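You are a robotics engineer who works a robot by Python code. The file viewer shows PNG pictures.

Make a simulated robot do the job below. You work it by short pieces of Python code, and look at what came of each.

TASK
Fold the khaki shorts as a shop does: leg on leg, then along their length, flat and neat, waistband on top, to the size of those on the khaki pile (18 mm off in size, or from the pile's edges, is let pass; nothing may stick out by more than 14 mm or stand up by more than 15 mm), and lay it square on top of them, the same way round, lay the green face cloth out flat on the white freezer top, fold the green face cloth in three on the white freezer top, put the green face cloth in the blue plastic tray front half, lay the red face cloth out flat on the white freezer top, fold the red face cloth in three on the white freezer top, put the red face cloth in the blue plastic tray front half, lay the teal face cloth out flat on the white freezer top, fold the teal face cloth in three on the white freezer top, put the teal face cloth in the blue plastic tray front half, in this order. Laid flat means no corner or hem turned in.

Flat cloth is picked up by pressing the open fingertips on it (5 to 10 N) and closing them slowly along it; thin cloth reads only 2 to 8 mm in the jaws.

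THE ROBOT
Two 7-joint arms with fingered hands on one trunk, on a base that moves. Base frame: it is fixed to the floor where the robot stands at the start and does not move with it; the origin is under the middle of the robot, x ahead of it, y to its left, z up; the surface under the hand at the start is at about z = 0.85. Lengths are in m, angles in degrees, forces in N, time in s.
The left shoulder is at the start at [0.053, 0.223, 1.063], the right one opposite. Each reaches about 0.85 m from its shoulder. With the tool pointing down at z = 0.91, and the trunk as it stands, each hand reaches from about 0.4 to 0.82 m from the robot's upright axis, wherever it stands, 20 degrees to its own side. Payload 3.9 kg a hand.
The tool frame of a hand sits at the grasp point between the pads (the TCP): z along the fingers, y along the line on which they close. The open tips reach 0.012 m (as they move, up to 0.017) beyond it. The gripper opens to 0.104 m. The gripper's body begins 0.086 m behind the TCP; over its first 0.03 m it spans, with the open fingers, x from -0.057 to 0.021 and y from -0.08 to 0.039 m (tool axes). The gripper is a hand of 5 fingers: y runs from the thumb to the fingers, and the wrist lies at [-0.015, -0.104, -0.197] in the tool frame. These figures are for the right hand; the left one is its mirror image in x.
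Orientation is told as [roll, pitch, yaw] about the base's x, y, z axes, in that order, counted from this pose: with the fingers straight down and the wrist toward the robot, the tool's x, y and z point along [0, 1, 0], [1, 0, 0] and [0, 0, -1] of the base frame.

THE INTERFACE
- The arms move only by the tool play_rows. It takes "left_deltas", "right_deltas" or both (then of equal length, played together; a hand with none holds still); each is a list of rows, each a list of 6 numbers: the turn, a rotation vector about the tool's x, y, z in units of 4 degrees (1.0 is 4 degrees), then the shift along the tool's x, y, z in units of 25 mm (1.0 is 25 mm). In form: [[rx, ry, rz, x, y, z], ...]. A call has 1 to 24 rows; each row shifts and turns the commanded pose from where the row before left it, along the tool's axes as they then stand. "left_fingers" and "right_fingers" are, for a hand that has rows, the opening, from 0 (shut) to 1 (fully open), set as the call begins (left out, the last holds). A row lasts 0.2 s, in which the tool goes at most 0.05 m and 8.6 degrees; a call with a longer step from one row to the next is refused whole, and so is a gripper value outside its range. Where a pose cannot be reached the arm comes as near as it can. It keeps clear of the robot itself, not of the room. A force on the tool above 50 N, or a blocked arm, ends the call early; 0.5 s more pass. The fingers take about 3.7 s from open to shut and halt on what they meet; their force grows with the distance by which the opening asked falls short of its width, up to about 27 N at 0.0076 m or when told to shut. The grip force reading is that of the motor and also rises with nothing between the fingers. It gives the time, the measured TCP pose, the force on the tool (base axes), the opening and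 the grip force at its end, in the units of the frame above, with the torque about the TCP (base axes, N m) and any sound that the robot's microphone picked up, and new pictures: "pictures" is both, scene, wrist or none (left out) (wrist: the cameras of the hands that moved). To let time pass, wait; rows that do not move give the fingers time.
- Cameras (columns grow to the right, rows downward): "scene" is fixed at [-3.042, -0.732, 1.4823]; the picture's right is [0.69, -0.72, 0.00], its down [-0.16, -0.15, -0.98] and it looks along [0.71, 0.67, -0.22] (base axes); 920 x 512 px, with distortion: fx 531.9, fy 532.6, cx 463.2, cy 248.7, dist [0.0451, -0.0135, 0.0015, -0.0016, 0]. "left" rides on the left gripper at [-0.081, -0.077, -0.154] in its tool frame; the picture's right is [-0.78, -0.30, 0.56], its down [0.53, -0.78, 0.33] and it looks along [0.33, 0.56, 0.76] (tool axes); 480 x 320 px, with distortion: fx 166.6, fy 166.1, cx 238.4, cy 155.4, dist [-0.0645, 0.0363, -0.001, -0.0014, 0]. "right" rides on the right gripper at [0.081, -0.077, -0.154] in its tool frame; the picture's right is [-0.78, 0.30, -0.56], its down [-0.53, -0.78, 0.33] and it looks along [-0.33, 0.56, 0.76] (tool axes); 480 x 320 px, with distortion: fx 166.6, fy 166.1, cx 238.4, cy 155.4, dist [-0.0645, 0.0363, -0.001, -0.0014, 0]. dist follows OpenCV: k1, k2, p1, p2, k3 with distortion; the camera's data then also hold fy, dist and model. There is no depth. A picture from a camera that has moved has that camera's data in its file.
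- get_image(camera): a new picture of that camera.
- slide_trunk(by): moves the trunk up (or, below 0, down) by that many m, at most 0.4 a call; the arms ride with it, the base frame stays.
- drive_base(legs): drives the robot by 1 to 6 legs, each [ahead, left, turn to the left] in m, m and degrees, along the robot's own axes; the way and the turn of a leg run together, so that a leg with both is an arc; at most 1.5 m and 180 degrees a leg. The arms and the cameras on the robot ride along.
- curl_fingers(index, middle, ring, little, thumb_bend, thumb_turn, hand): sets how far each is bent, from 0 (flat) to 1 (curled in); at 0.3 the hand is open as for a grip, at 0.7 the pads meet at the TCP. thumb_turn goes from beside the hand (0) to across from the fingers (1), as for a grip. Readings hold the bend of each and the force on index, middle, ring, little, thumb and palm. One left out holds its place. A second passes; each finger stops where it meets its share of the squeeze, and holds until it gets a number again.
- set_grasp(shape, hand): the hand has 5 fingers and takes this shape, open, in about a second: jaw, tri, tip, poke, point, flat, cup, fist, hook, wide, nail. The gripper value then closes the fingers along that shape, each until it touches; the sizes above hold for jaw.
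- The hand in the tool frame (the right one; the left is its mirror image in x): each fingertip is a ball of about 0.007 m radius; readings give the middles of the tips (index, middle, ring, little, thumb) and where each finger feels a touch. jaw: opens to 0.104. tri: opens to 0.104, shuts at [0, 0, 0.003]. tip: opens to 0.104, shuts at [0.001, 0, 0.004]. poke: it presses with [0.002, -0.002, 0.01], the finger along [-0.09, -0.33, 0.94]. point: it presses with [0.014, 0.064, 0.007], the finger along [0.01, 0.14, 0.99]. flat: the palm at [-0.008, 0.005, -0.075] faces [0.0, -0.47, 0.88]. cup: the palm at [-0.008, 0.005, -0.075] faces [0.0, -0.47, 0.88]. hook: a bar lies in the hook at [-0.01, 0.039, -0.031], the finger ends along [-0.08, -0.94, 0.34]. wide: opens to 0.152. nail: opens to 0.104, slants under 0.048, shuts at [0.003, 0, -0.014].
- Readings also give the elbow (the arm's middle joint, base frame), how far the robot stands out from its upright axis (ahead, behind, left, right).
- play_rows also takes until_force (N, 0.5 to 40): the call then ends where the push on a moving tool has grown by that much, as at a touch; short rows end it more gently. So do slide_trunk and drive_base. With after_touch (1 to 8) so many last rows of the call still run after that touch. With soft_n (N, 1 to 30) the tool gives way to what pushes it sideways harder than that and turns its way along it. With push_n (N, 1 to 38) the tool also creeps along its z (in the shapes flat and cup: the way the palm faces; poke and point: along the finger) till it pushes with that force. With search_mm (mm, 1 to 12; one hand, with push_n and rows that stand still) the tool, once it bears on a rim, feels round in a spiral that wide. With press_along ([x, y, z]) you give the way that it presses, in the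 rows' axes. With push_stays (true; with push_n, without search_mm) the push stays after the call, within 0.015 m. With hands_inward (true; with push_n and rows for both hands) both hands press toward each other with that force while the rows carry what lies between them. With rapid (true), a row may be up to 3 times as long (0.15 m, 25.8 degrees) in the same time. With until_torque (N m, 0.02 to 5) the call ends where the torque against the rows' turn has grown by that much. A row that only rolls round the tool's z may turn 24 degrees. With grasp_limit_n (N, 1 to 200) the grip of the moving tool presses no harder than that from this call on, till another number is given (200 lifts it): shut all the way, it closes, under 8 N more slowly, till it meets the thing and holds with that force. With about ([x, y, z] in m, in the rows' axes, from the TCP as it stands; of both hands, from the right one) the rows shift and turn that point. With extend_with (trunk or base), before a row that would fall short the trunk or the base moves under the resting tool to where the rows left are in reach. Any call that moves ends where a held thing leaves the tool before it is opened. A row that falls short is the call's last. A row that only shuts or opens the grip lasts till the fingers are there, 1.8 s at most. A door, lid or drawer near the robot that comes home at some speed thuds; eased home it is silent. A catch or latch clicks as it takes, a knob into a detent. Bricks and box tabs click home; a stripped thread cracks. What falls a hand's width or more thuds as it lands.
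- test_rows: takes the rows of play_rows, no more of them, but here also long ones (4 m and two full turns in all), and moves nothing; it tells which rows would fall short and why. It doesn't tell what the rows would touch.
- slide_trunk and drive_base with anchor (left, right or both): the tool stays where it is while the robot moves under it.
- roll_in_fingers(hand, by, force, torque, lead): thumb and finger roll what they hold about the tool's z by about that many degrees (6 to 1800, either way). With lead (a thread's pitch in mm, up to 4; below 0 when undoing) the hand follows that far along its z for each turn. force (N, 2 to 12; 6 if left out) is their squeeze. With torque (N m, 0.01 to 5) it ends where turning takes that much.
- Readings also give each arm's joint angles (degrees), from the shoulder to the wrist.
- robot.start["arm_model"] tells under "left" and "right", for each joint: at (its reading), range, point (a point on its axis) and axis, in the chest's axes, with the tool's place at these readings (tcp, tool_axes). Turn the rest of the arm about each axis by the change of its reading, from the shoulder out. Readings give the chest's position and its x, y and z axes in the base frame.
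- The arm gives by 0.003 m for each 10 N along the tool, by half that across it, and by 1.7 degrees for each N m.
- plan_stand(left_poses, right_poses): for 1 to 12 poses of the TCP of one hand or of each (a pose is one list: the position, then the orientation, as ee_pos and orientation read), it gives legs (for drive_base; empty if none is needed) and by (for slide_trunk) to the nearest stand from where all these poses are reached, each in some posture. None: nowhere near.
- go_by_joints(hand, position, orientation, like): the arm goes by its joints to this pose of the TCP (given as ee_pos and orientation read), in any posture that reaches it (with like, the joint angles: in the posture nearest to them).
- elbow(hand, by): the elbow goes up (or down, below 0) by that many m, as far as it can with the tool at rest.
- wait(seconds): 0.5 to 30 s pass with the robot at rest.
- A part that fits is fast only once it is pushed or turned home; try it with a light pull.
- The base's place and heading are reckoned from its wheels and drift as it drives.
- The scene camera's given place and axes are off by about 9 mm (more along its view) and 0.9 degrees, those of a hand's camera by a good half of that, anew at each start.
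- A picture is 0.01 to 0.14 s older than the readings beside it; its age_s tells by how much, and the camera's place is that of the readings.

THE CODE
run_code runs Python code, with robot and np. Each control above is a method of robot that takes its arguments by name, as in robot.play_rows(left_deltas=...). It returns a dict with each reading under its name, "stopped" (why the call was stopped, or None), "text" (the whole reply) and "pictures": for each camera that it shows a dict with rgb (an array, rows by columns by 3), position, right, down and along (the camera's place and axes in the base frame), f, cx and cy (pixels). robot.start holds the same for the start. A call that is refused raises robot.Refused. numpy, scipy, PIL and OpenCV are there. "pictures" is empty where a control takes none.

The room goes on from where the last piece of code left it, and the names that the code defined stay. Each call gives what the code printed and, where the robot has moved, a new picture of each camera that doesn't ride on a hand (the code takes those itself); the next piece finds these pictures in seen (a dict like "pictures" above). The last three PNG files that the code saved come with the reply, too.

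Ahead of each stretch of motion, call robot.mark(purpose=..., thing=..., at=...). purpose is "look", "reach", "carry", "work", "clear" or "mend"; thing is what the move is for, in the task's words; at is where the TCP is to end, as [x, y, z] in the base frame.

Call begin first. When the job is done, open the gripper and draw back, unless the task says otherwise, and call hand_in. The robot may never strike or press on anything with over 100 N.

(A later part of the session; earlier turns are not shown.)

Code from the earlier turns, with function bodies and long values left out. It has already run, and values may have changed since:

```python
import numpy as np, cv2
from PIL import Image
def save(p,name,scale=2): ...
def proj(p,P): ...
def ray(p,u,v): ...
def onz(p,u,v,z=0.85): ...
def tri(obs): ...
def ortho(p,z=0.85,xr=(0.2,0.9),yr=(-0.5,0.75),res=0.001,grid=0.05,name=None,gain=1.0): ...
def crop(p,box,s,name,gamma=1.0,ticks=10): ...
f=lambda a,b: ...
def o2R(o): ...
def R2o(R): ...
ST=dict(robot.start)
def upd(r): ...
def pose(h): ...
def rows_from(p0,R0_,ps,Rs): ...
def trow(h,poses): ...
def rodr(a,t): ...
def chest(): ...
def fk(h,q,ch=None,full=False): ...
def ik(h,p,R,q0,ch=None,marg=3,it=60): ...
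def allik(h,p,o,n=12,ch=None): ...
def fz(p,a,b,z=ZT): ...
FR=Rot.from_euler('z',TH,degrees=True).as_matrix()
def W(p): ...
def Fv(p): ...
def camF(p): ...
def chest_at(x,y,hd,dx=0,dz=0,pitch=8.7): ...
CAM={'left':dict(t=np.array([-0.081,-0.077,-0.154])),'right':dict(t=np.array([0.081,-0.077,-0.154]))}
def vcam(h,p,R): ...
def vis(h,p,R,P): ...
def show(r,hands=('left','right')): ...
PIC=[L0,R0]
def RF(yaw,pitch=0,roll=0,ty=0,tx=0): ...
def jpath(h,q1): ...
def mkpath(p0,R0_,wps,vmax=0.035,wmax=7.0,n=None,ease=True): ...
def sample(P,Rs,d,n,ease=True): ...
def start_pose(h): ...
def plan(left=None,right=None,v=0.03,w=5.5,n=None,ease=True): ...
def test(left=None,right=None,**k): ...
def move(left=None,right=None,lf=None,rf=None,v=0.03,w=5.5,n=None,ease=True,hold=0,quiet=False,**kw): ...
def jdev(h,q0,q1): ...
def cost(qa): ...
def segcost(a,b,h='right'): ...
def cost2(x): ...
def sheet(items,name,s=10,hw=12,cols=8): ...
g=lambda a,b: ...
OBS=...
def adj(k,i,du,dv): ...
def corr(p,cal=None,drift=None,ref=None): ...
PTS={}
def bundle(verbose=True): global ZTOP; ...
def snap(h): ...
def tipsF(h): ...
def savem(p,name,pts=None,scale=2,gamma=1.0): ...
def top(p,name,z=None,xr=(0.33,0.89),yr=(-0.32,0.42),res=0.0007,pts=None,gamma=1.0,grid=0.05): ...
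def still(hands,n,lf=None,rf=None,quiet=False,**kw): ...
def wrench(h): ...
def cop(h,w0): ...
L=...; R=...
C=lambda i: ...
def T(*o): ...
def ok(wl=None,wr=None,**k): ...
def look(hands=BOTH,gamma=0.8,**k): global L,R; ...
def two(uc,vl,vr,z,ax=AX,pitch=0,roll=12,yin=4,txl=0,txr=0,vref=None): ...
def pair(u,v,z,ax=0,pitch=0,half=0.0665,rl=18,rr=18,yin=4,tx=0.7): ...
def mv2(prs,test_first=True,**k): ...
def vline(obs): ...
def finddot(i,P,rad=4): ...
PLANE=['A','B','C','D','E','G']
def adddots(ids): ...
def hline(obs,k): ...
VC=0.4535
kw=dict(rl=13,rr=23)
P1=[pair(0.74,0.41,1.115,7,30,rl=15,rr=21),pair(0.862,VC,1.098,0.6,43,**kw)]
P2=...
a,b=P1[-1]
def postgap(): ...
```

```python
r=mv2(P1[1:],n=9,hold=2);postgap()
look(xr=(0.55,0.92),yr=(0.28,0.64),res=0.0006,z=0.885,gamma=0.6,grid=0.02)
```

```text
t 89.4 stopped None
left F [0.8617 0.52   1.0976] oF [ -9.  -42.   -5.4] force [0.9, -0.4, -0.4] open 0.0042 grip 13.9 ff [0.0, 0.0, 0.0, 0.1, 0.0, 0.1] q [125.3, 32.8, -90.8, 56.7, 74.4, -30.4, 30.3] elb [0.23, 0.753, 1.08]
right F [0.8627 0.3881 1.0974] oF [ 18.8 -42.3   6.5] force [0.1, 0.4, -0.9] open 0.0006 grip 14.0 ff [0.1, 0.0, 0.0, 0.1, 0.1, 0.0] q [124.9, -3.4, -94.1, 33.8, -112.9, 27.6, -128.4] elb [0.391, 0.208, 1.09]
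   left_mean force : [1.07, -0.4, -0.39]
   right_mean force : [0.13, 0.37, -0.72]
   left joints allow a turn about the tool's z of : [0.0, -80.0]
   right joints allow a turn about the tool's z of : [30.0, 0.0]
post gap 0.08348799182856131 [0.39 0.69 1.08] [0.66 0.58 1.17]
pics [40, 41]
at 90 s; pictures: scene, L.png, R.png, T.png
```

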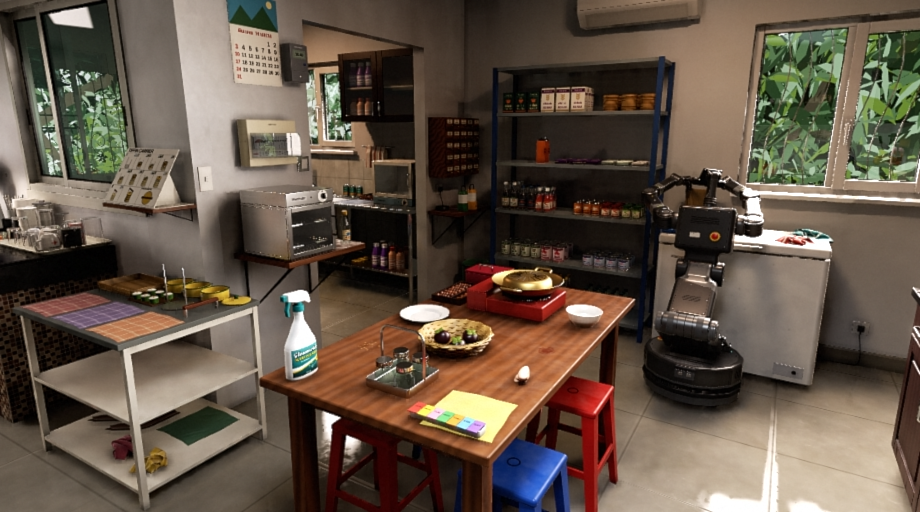

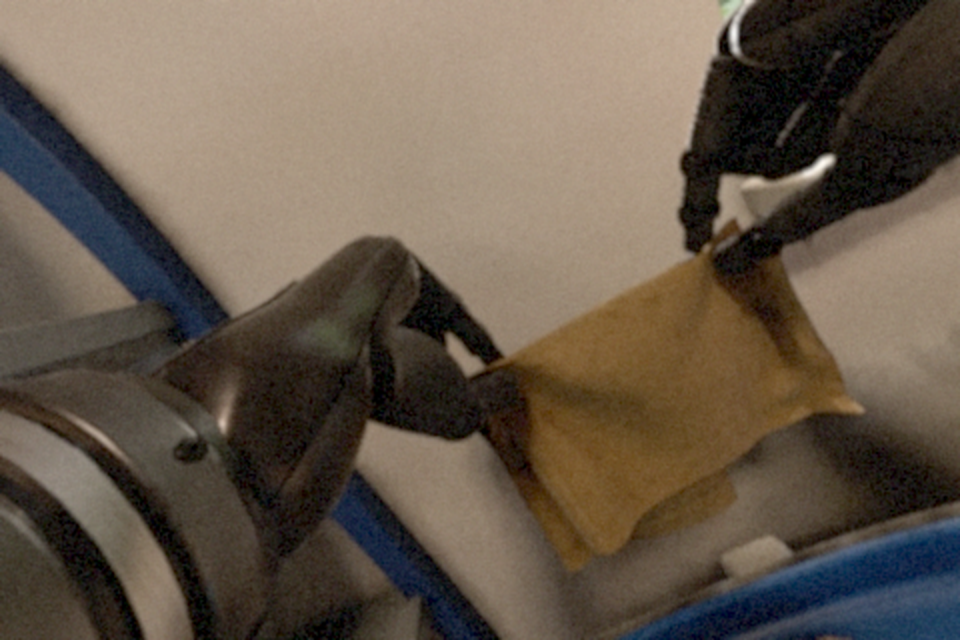

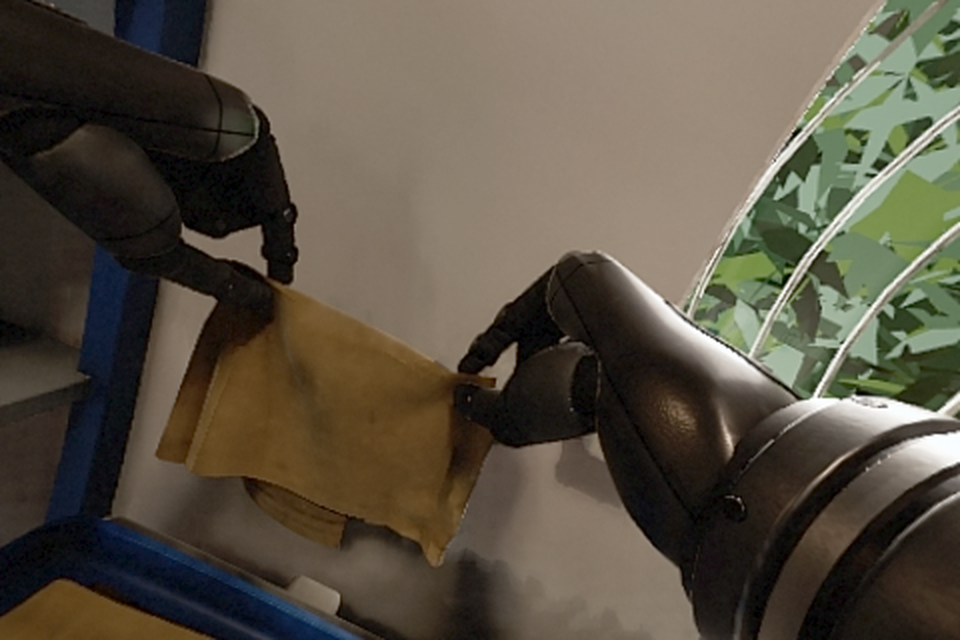

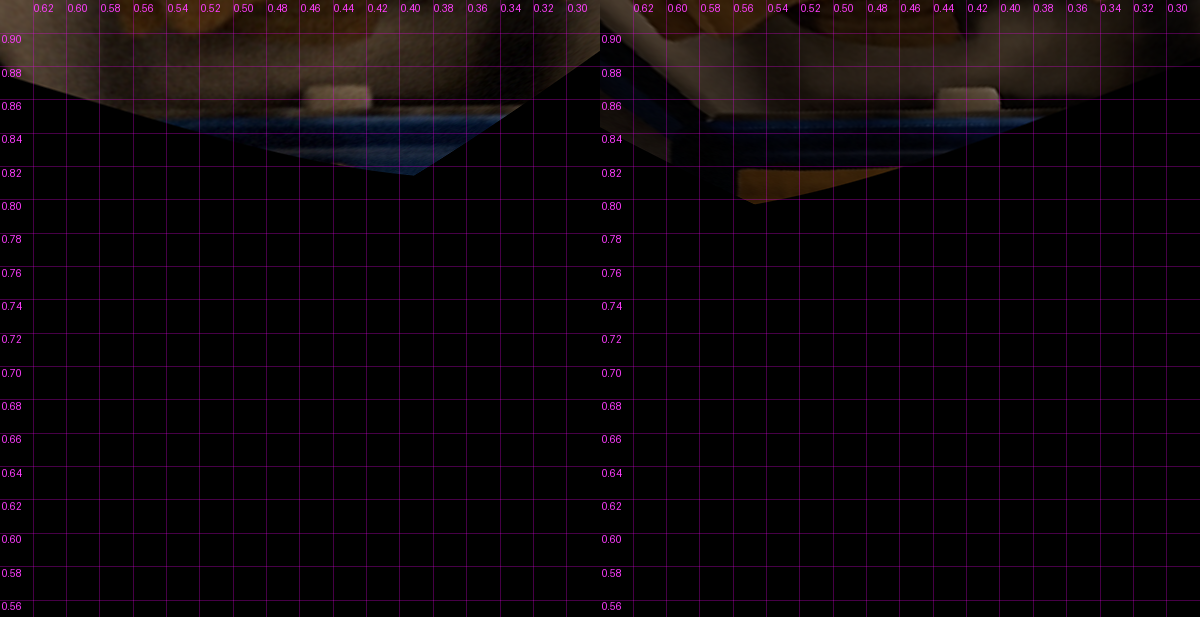

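```python
for a_,b_ in[((572,570),(157,458)),((603,555),(192,472)),((863,410),(438,566)),((737,497),(341,547)),((736,219),(496,380))]:
    T((40,*g(*a_)),(41,*g(*b_)))
crop(PIC[40],(230,100,440,295),5,'L.png',0.55);crop(PIC[41],(70,120,260,295),5,'R.png',0.55)
```

```text
[0.8374 0.5397 0.9685] [(0.4, 0.9), (0.7, -0.7)]
[0.8423 0.5201 0.9633] [(0.3, 0.5), (0.4, -0.4)]
[0.8557 0.3514 0.9671] [(-0.3, -0.2), (-0.1, 0.2)]
[0.891  0.4201 0.8954] [(0.2, 0.2), (0.1, -0.2)]
[0.8596 0.3732 1.1031] [(-0.3, -0.3), (-0.1, 0.4)]
at 90 s; pictures: L.png, R.png
```

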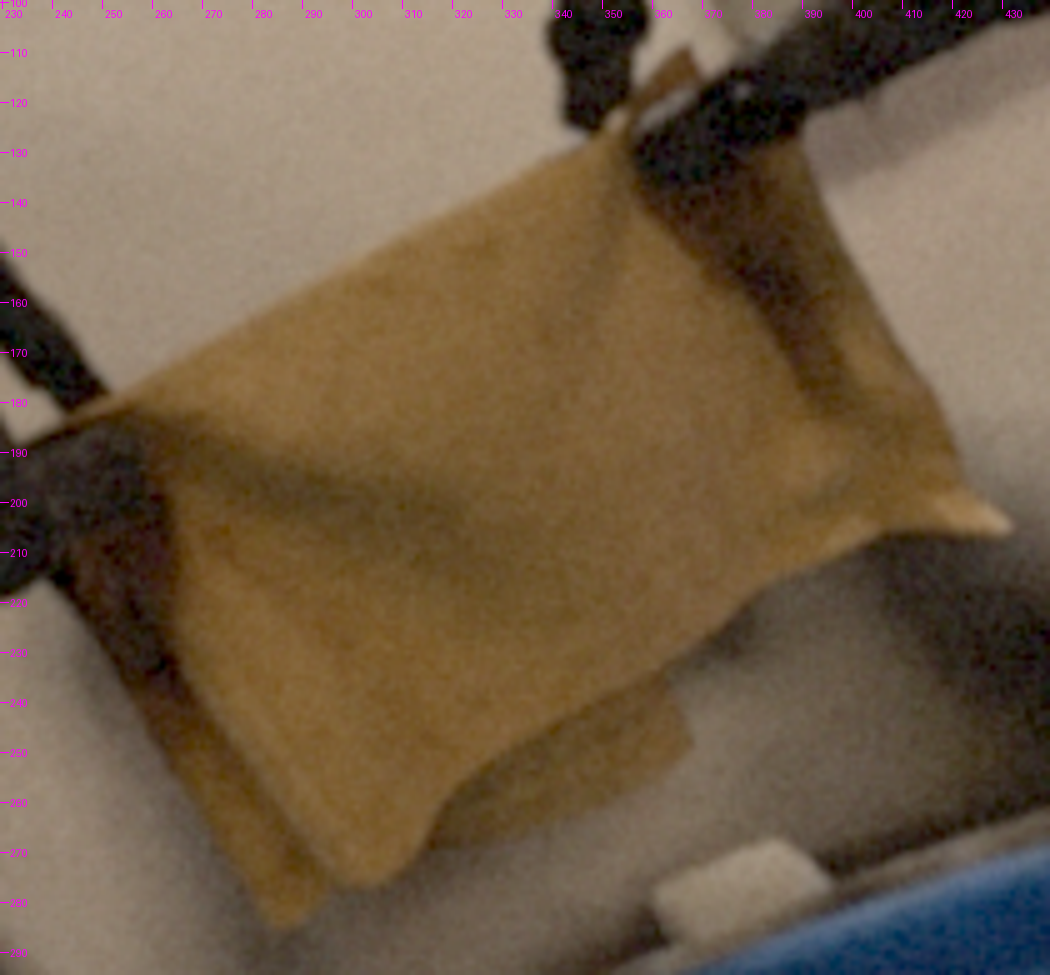

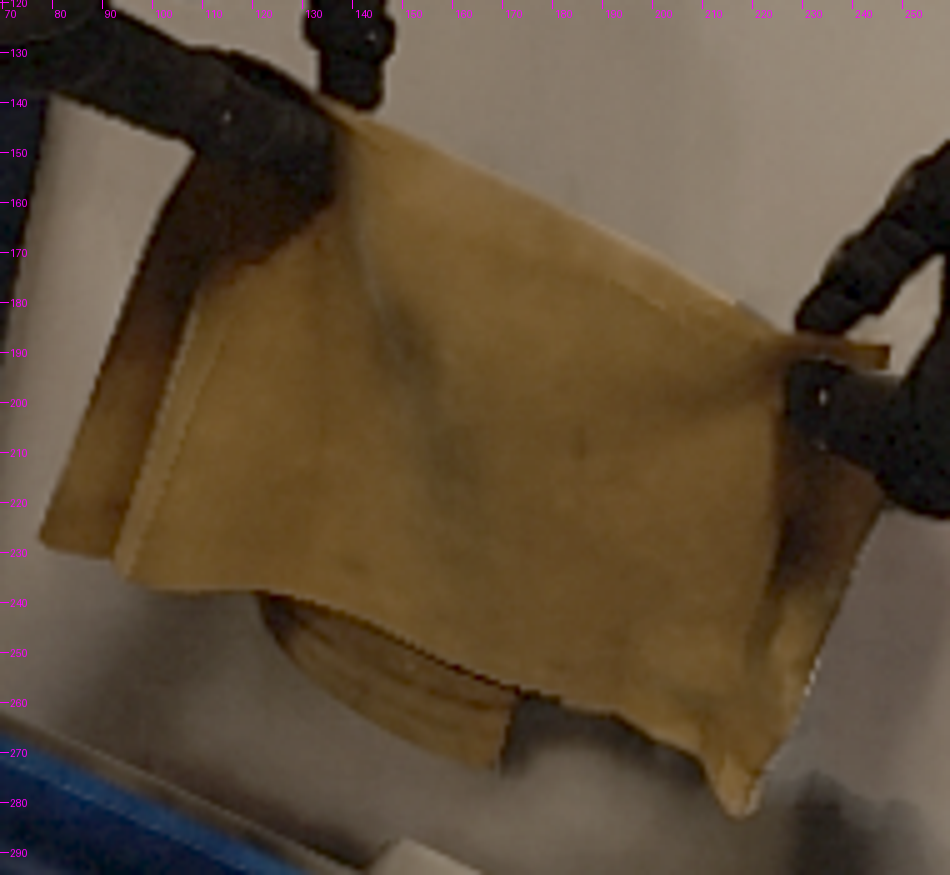

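```python
P2=[pair(0.842,VC,1.085,0.6,43,**kw),pair(0.826,VC,1.05,0.6,42,**kw),pair(0.808,VC,1.019,0.6,41,**kw),pair(0.765,VC,1.002,0.6,38,**kw),pair(0.725,VC,0.972,0.6,34,**kw)]
r=mv2(P2,n=16);postgap()
look(xr=(0.55,0.92),yr=(0.28,0.64),res=0.0006,z=0.885,gamma=0.6,grid=0.02)
```

```text
t 95.6 stopped None
left F [0.7232 0.5189 0.9719] oF [-10.3 -33.2  -4.2] force [1.3, -0.3, -0.3] open 0.0042 grip 13.6 ff [0.0, 0.1, 0.1, 0.0, 0.0, 0.0] q [120.6, 55.7, -92.9, 102.0, 49.6, -42.7, 63.3] elb [0.136, 0.834, 1.034]
right F [0.7247 0.3863 0.9731] oF [ 20.5 -33.1   5.8] force [0.3, 0.5, -0.5] open 0.0006 grip 14.4 ff [0.0, 0.0, 0.0, 0.1, 0.0, 0.0] q [122.1, 16.7, -96.9, 88.4, -142.6, 49.5, -85.3] elb [0.415, 0.096, 1.071]
   left joints allow a turn about the tool's z of : [20.0, -150.0]
   right joints allow a turn about the tool's z of : [110.0, -120.0]
post gap 0.12224157021157292 [0.31 0.78 1.03] [0.53 0.58 1.08]
pics [42, 43]
at 96 s; pictures: scene, L.png, R.png, T.png
```

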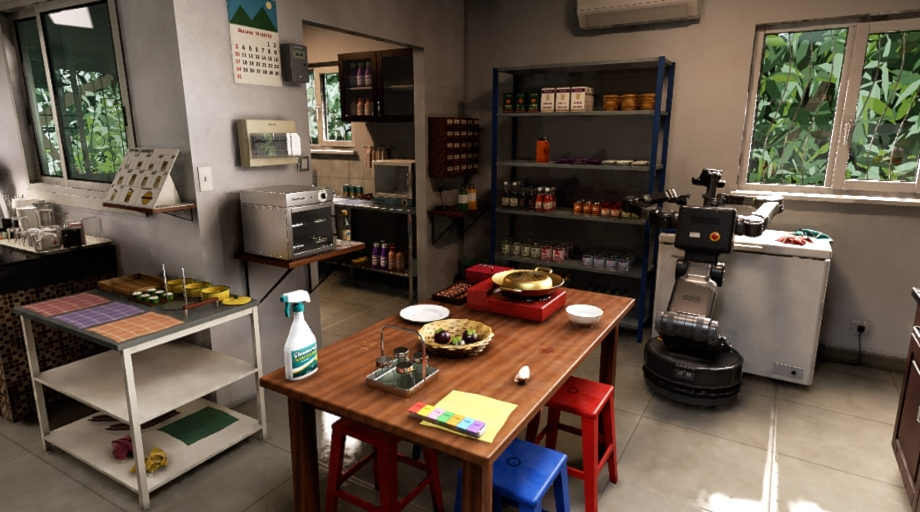

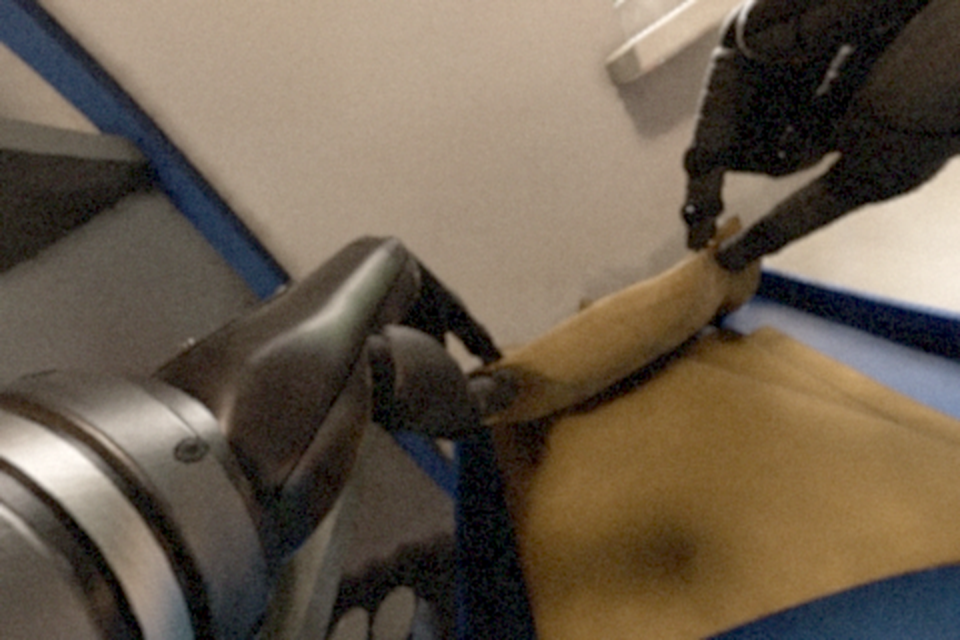

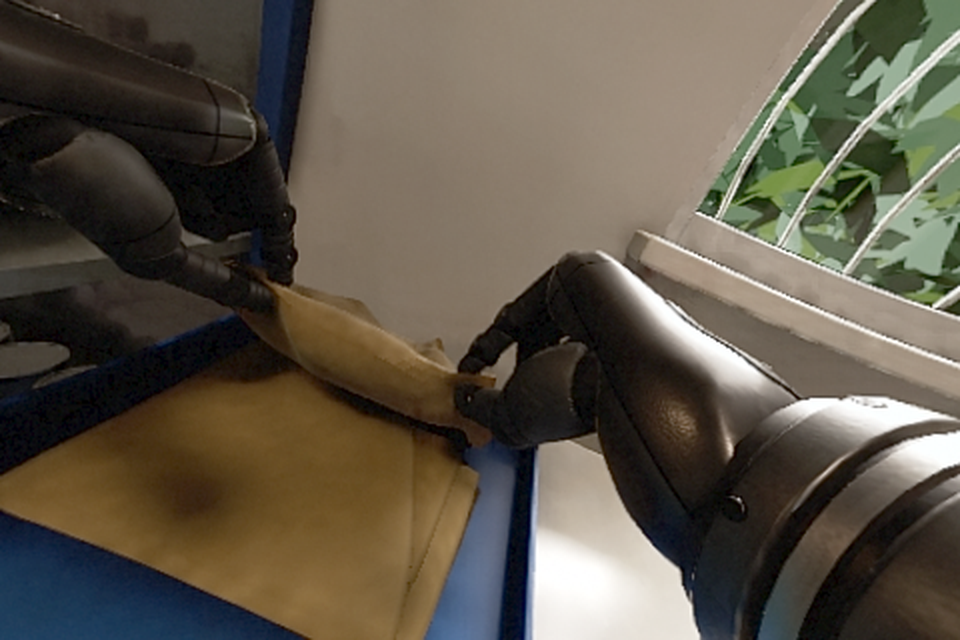

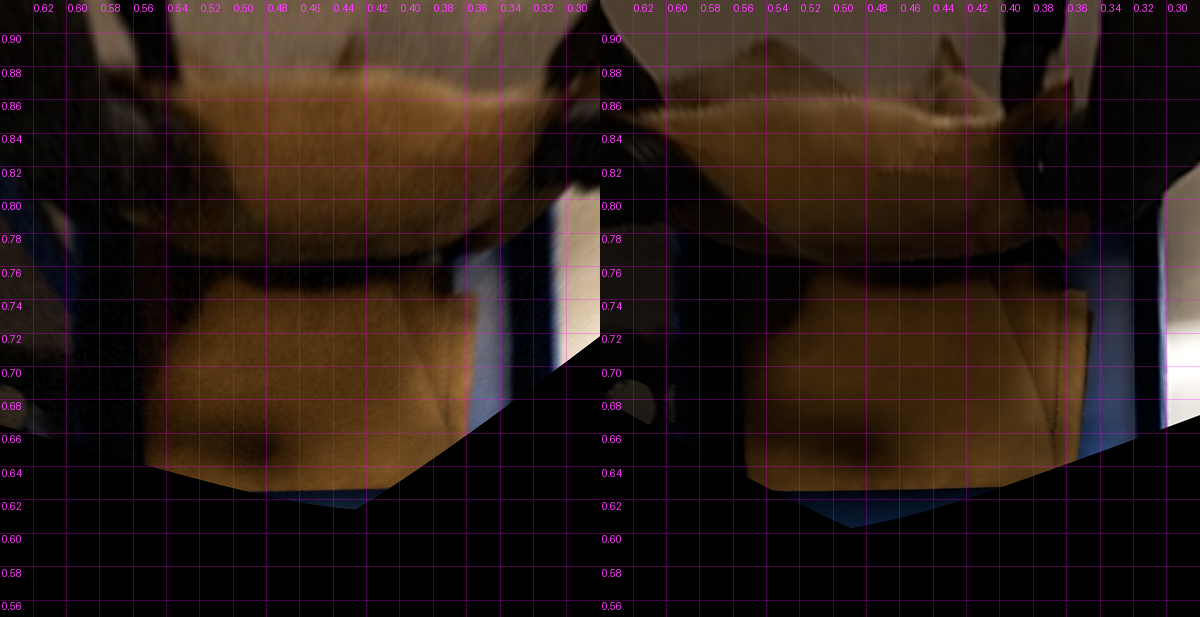

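```python
P3=[pair(0.68,VC,0.942,0.6,32,**kw),pair(0.655,VC,0.920,0.6,30,**kw),pair(0.642,VC,0.906,0.6,30,**kw)]
r=mv2(P3,n=10)
def look2(z,xr,yr,res=0.0005,g_=0.7):
    global L,R
    L=snap('left');R=snap('right');savem(L,'L.png',None,2,g_);savem(R,'R.png',None,2,g_);print('pics',L['id'],R['id'])
    Image.fromarray(np.hstack([top(p,None,z=z,xr=xr,yr=yr,res=res,gamma=g_,grid=0.02) for p in(L,R)])).save('T.png')
look2(0.893,(0.58,0.90),(0.30,0.62))
```

```text
t 98.0 stopped None
left F [0.6413 0.5205 0.9064] oF [-10.6 -29.1  -4.2] force [1.8, -0.1, 0.8] open 0.0038 grip 14.1 ff [0.0, 0.0, 0.0, 0.0, 0.0, 0.1] q [114.5, 66.1, -92.3, 120.5, 41.9, -47.9, 71.8] elb [0.085, 0.855, 1.005]
right F [0.6437 0.3862 0.9061] oF [ 20.2 -29.4   5.5] force [0.8, 0.5, 0.0] open 0.0006 grip 13.8 ff [0.0, 0.1, 0.1, 0.1, 0.0, 0.0] q [118.6, 19.7, -99.0, 106.7, -149.8, 61.9, -73.4] elb [0.42, 0.08, 1.051]
   left joints allow a turn about the tool's z of : [20.0, -120.0]
   right joints allow a turn about the tool's z of : [330.0, -140.0]
pics 44 45
at 98 s; pictures: scene, L.png, R.png, T.png
```

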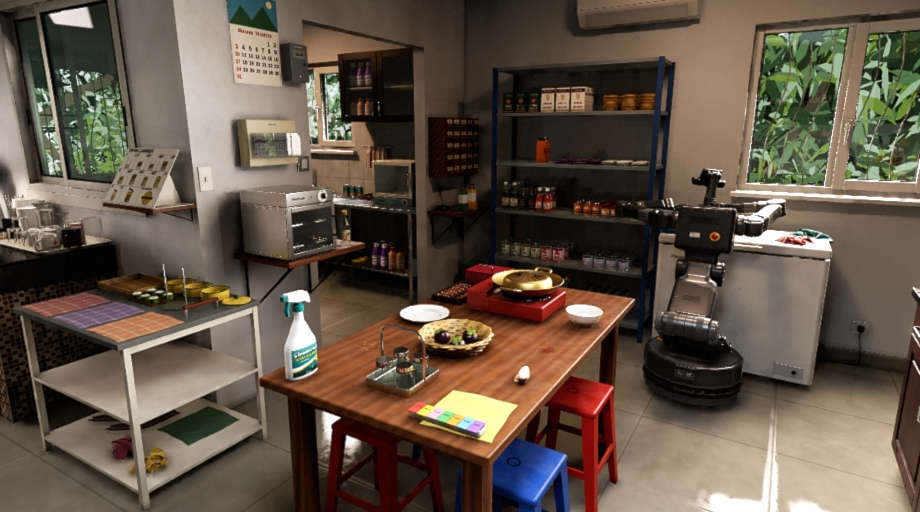

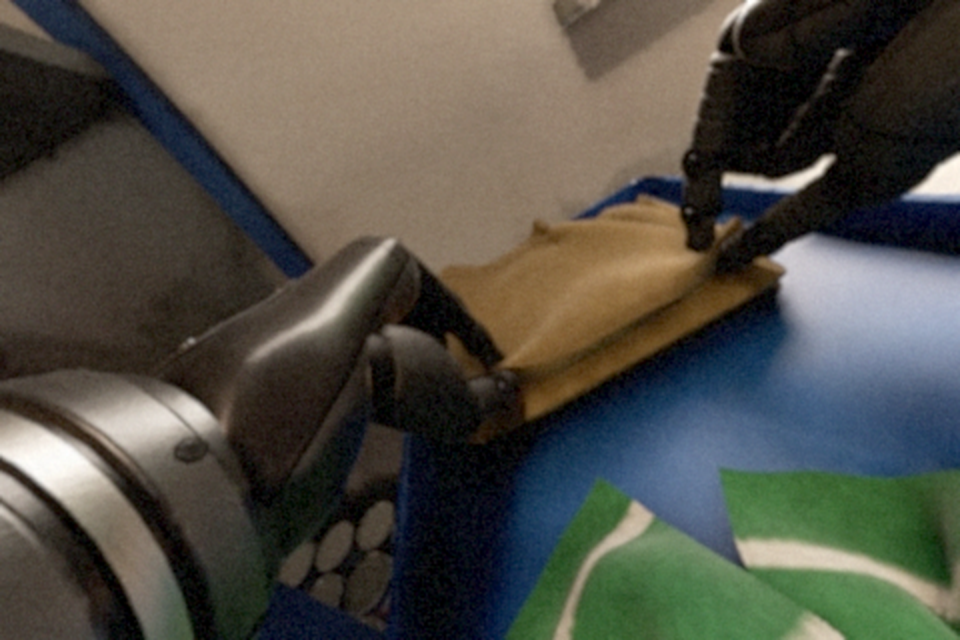

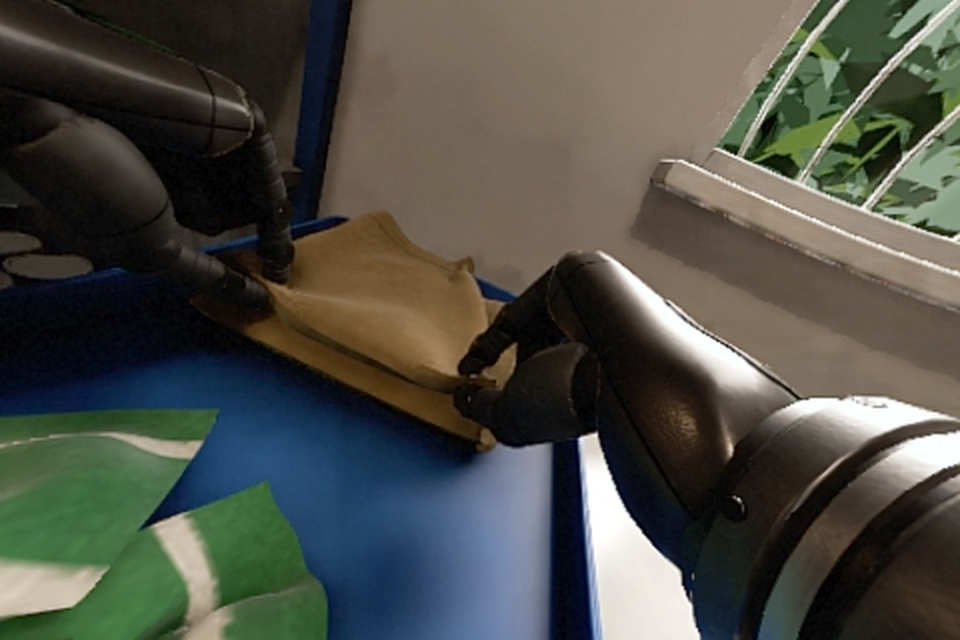

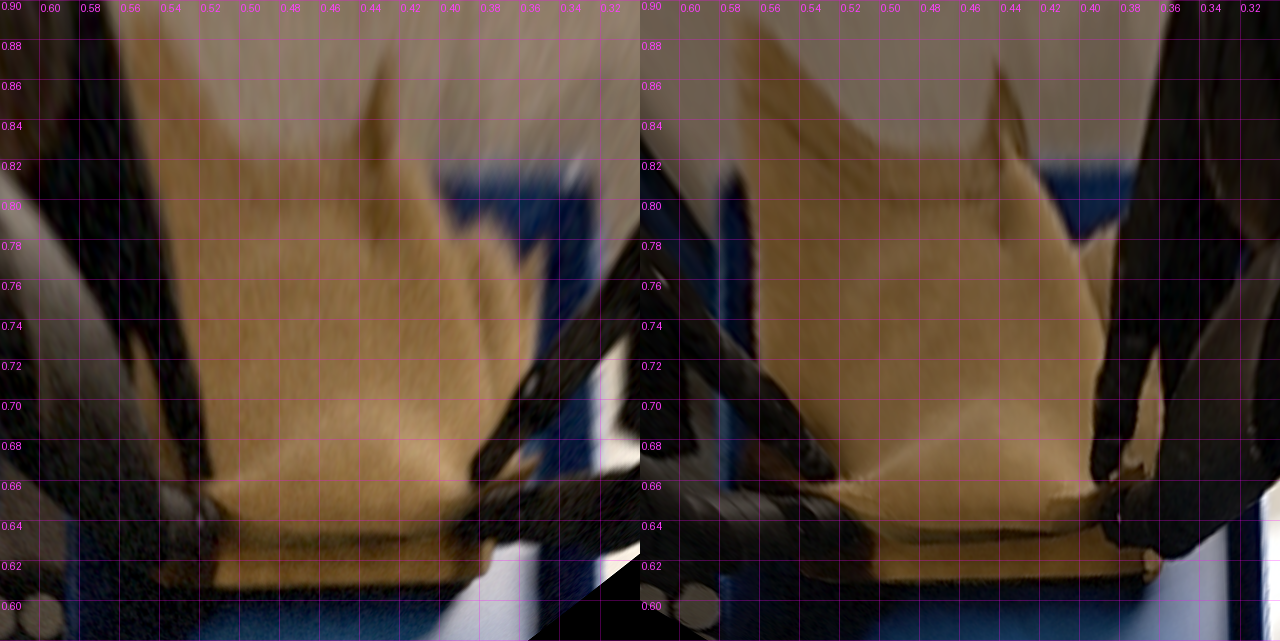

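```python
T((44,*g(537,221)),(45,*g(470,257)));T((44,*g(443,268)),(45,*g(380,209)));T((44,*g(736,219)),(45,*g(496,380)))
print('fold underside');hline([(44,*g(600,340)),(44,*g(660,305)),(45,*g(330,345)),(45,*g(400,375))],0)
crop(PIC[44],(205,85,405,235),5,'L.png',0.55);crop(PIC[45],(85,95,275,235),6,'R.png',0.55)
```

```text
[0.8171 0.4339 0.9088] [(-0.3, -0.4), (-0.2, 0.5)]
[0.8105 0.5374 0.9183] [(0.0, 0.0), (0.0, -0.0)]
[0.6445 0.3715 0.9102] [(-0.4, -0.4), (-0.2, 0.5)]
fold underside
[0.6128 0.9106] [ 0.5 -0.2  0.9 -1.1]
at 98 s; pictures: L.png, R.png
```

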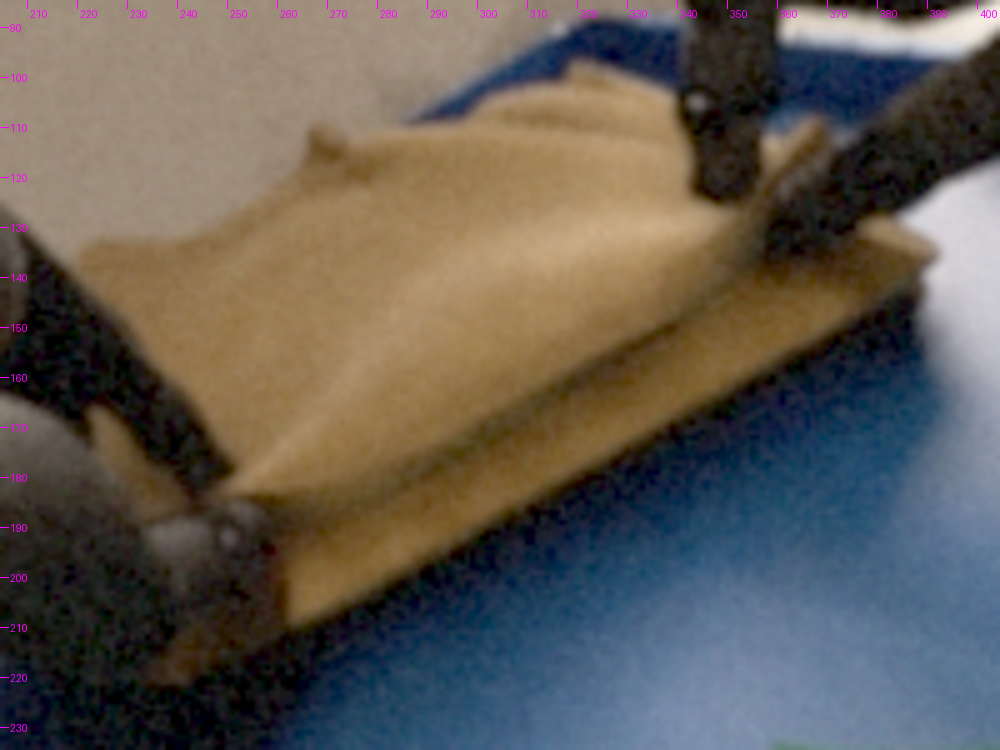

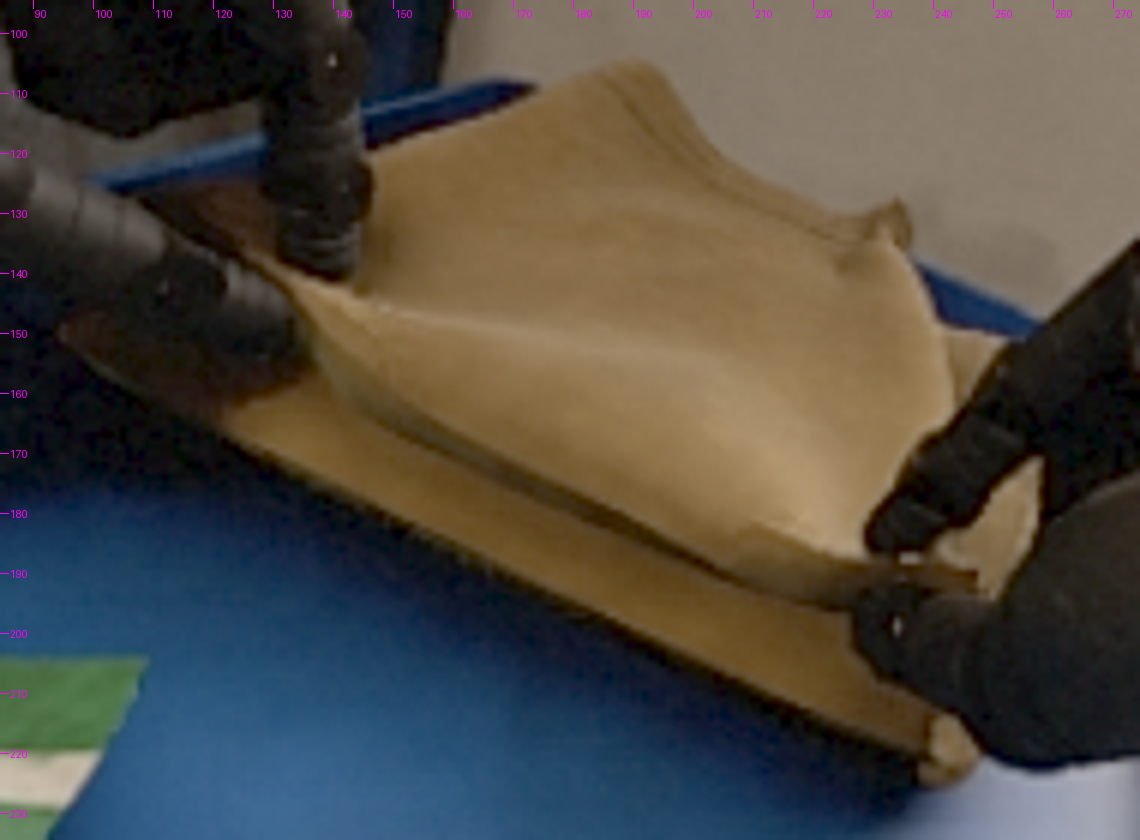

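```python
r=mv2([pair(0.638,VC,0.907,0.6,30,**kw)],n=2,quiet=True)
robot.mark(purpose='clear',thing='khaki shorts',at=list(W((0.62,0.37,0.97))))
r=mv2([pair(0.637,VC,0.910,0.6,30,**kw)],n=4,lf=0.17,rf=0.17,grasp_limit_n=200,quiet=True)
r=mv2([pair(0.622,VC,0.928,0.6,28,**kw),pair(0.66,VC,0.985,0.6,5,half=0.085,rl=10,rr=14)],n=9)
look2(0.897,(0.58,0.88),(0.30,0.60))
```

```text
t 103.8 stopped None
left F [0.6601 0.5383 0.9841] oF [-9.4 -4.3 -3.6] force [0.1, 0.1, 0.1] open 0.0186 grip 0.1 ff [0.0, 0.1, 0.0, 0.1, 0.0, 0.0] q [128.1, 51.6, -89.3, 91.8, 85.9, -70.3, 42.0] elb [0.144, 0.82, 1.072]
right F [0.6622 0.3683 0.9839] oF [13.8 -4.1  4.7] force [0.1, 0.5, -0.4] open 0.0141 grip 0.0 ff [0.0, 0.0, 0.1, 0.0, 0.0, 0.0] q [128.2, 12.7, -90.6, 78.7, -100.8, 69.2, -109.3] elb [0.3999, 0.116, 1.113]
   left joints allow a turn about the tool's z of : [110.0, -120.0]
   right joints allow a turn about the tool's z of : [70.0, -40.0]
pics 46 47
at 104 s; pictures: scene, L.png, R.png, T.png
```

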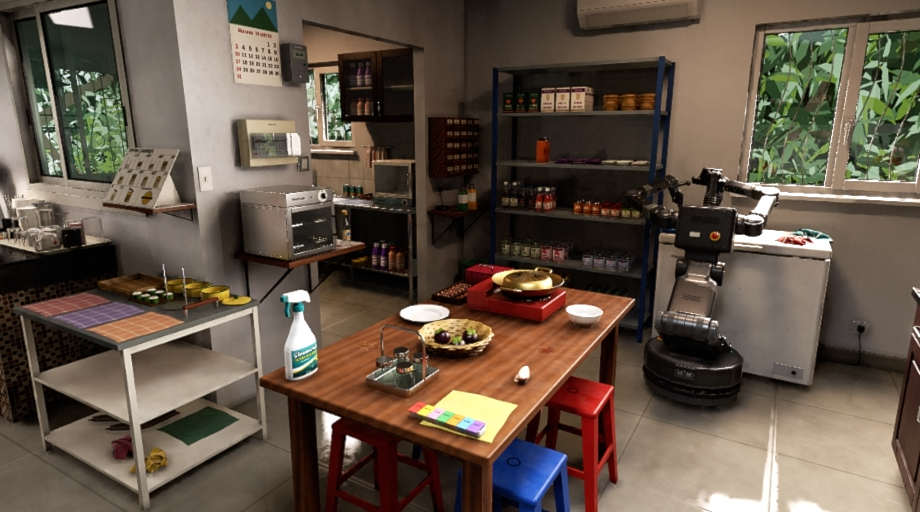

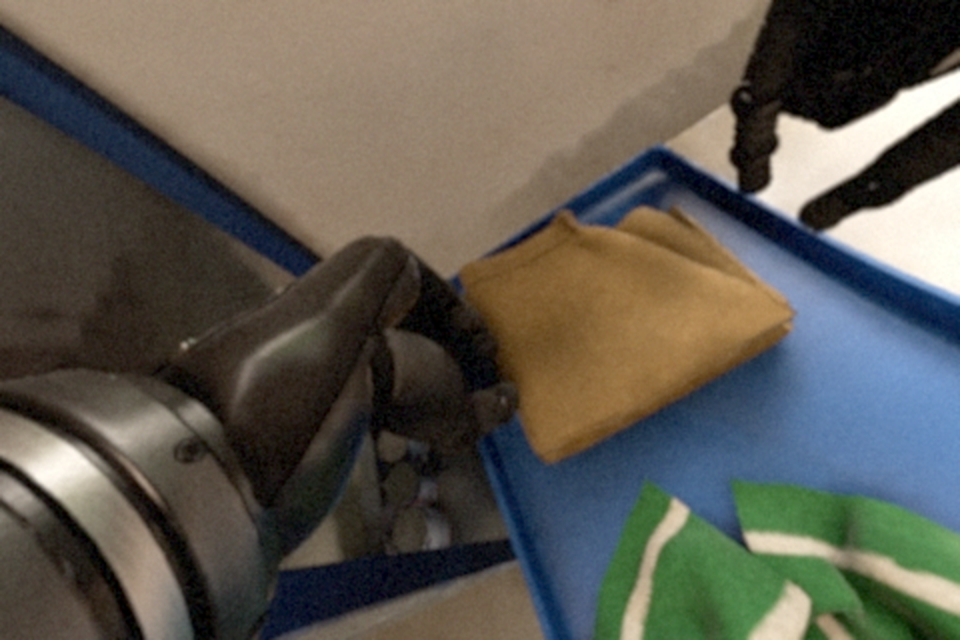

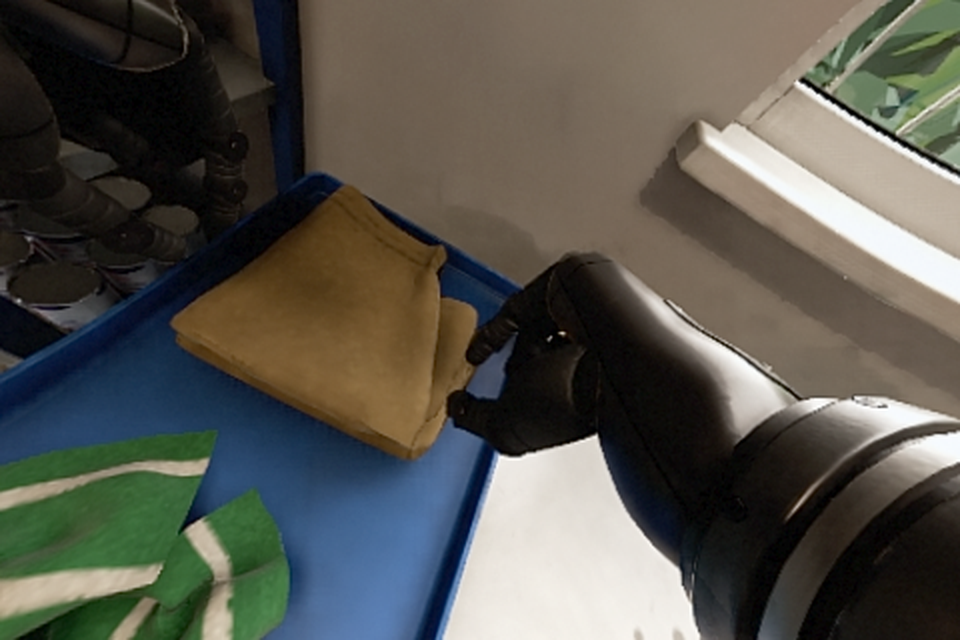

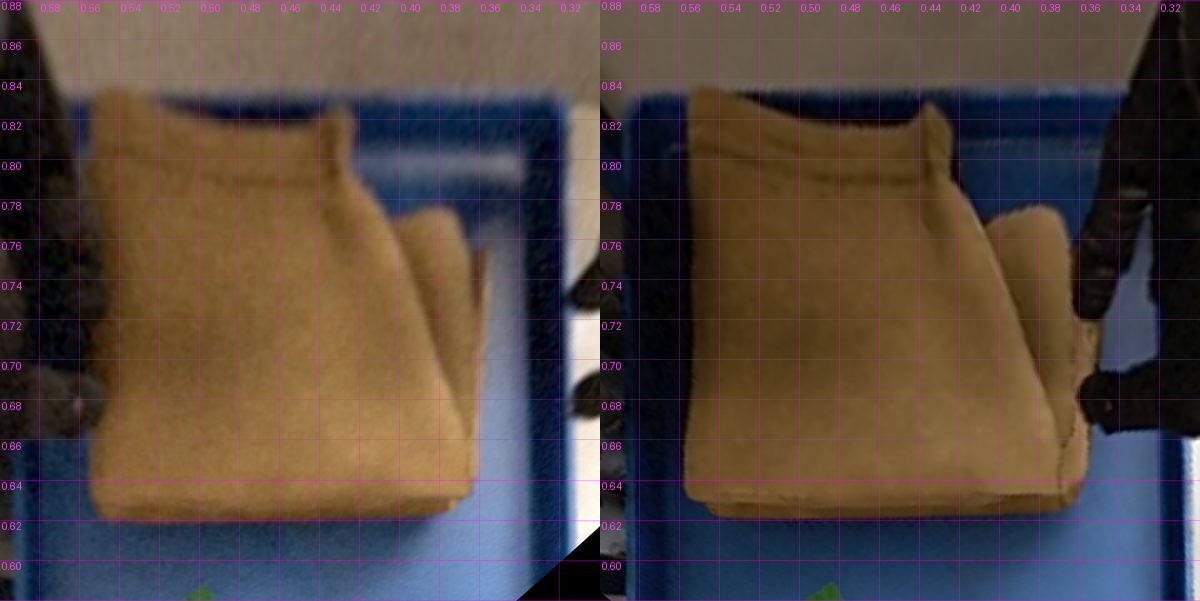

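```python
crop(PIC[46],(220,90,410,240),6,'L.png',0.6);crop(PIC[47],(78,82,250,238),6,'R.png',0.6)
```

```text
at 104 s; pictures: L.png, R.png
```

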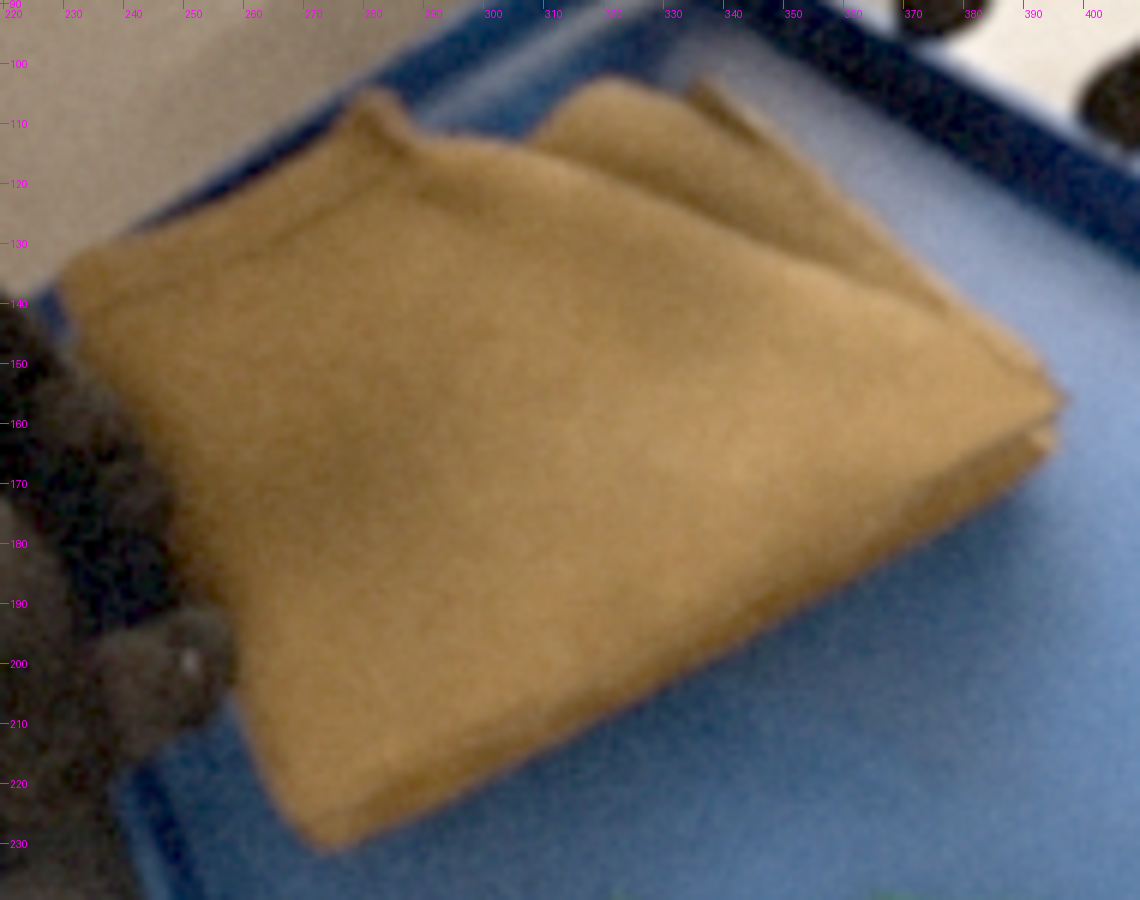

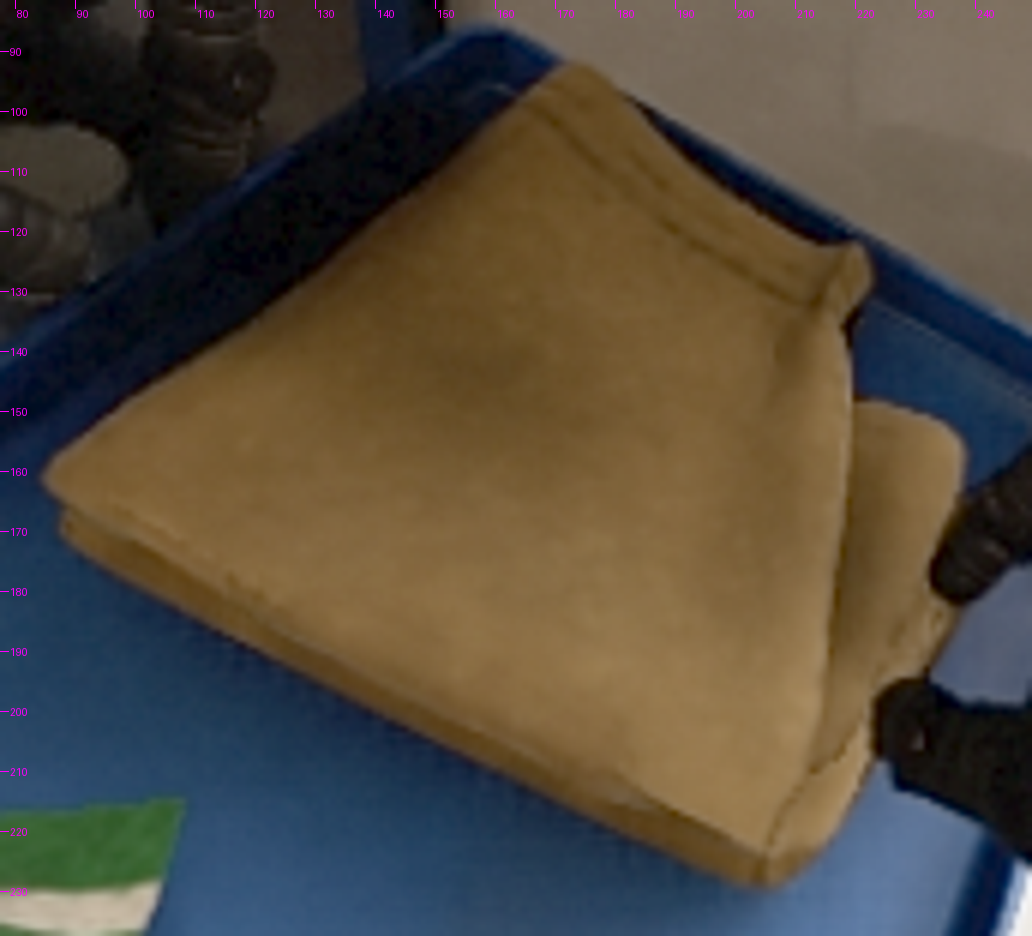

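```python
print('tab');T((46,282,104.5),(47,219,121.5))
print('waist left');T((46,232,131.5),(47,173,91.5))
print('near right');T((46,397,155.5),(47,205,223))
print('near left');T((46,269.5,227),(47,84.5,161.5))
print('hem inner');T((46,321,102),(47,232,150.5))
print('hip/hem cross');T((46,306,113),(47,219.5,148.5))
print('pile near right');T((46,394,164),(47,205,228))
def shifted(i,du):
    c=C(i);c['position']=c['position']+[du,0,0];return c
def hl2(obs,k):
    A=[];b=[]
    for c,u,v in obs:
        d=ray(c,u,v);n=np.array([-d[2],d[k]]);n/=np.linalg.norm(n);A.append(n);b.append(n@c['position'][[k,2]])
    x=np.linalg.lstsq(np.array(A),np.array(b),rcond=None)[0];print(np.round(x,4),np.round((np.array(A)@x-b)*1000,1))
print('waist mid');hl2([(C(46),266,117),(C(47),205,118.5),(shifted(44,-.005),258,124),(shifted(45,-.005),216,127.5)],0)
print('waist left top');hl2([(C(46),232,131.5),(C(47),174,91.5),(shifted(44,-.005),224,133),(shifted(45,-.005),191,104.5)],0)
print('tab top');hl2([(C(46),282,104.5),(C(47),219,121.5),(shifted(44,-.005),268,109.5),(shifted(45,-.005),234,127.5)],0)
```

```text
tab
[0.7952 0.4346 0.927 ] [(-0.6, -0.8), (-0.4, 0.9)]
waist left
[0.805  0.5372 0.9265] [(0.0, 0.0), (0.0, -0.0)]
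near right
[0.6304 0.3723 0.9115] [(-0.5, -0.4), (-0.2, 0.4)]
near left
[0.6277 0.5498 0.9063] [(-0.5, -0.9), (-0.8, 0.9)]
hem inner
[0.7513 0.3876 0.9271] [(-0.6, -0.7), (-0.4, 0.8)]
hip/hem cross
[0.7613 0.4088 0.9065] [(0.7, 0.8), (0.4, -1.0)]
pile near right
[0.632  0.3648 0.877 ] [(-0.5, -0.4), (-0.2, 0.5)]
waist mid
[0.8239 0.8894] [-1.7  1.6 -0.2  0.4]
waist left top
[0.8199 0.9133] [ 0.1 -0.   0.8 -0.8]
tab top
[0.8131 0.9096] [ 1.6 -1.5  0.6 -0.7]
at 104 s; pictures: none, as the robot has not moved
```

```python
Rs=RF(-78,ty=30,tx=1)
wl=[(W((0.74,0.51,0.965)),RF(-40,ty=15)),(W((0.795,0.473,0.925)),Rs),(W((0.797,0.472,0.908)),Rs)]
wr=[(W((0.66,0.34,0.99)),pose('right')[1]),(W((0.66,0.32,0.985)),RF(10,pitch=-5,roll=16)),(W((0.66,0.31,0.98)),RF(12,pitch=-5,roll=18))]
robot.mark(purpose='work',thing='khaki shorts',at=list(wl[-1][0]))
if ok(wl,wr):
    r=move(wl,wr,hold=1);postgap();w0={'left':wrench('left')};print(tipsF('left')[[0,4]])
    look2(0.893,(0.58,0.88),(0.30,0.60))
```

```text
t 108.3 stopped None
left F [0.7975 0.4718 0.9091] oF [ 29.8   0.5 -77.2] force [0.6, -0.1, 0.2] open 0.0186 grip 0.0 ff [0.1, 0.0, 0.0, 0.0, 0.0, 0.0] q [111.8, 27.8, -80.4, 53.3, 101.9, -60.0, -64.4] elb [0.262, 0.735, 1.021]
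right F [0.6592 0.3097 0.9804] oF [17.6 -5.2 11.7] force [0.1, -0.1, -0.3] open 0.0141 grip 0.0 ff [0.0, 0.0, 0.1, 0.0, 0.0, 0.0] q [125.7, 25.6, -88.3, 87.0, -97.0, 63.0, -119.1] elb [0.404, 0.044, 1.091]
   left joints allow a turn about the tool's z of : [20.0, -150.0]
   right joints allow a turn about the tool's z of : [100.0, -30.0]
post gap 0.09969769128444225 [0.42 0.66 1.02] [0.69 0.55 1.09]
[[0.803  0.4566 0.9056]
 [0.795  0.4883 0.9069]]
pics 48 49
at 108 s; pictures: scene, L.png, R.png, T.png
```

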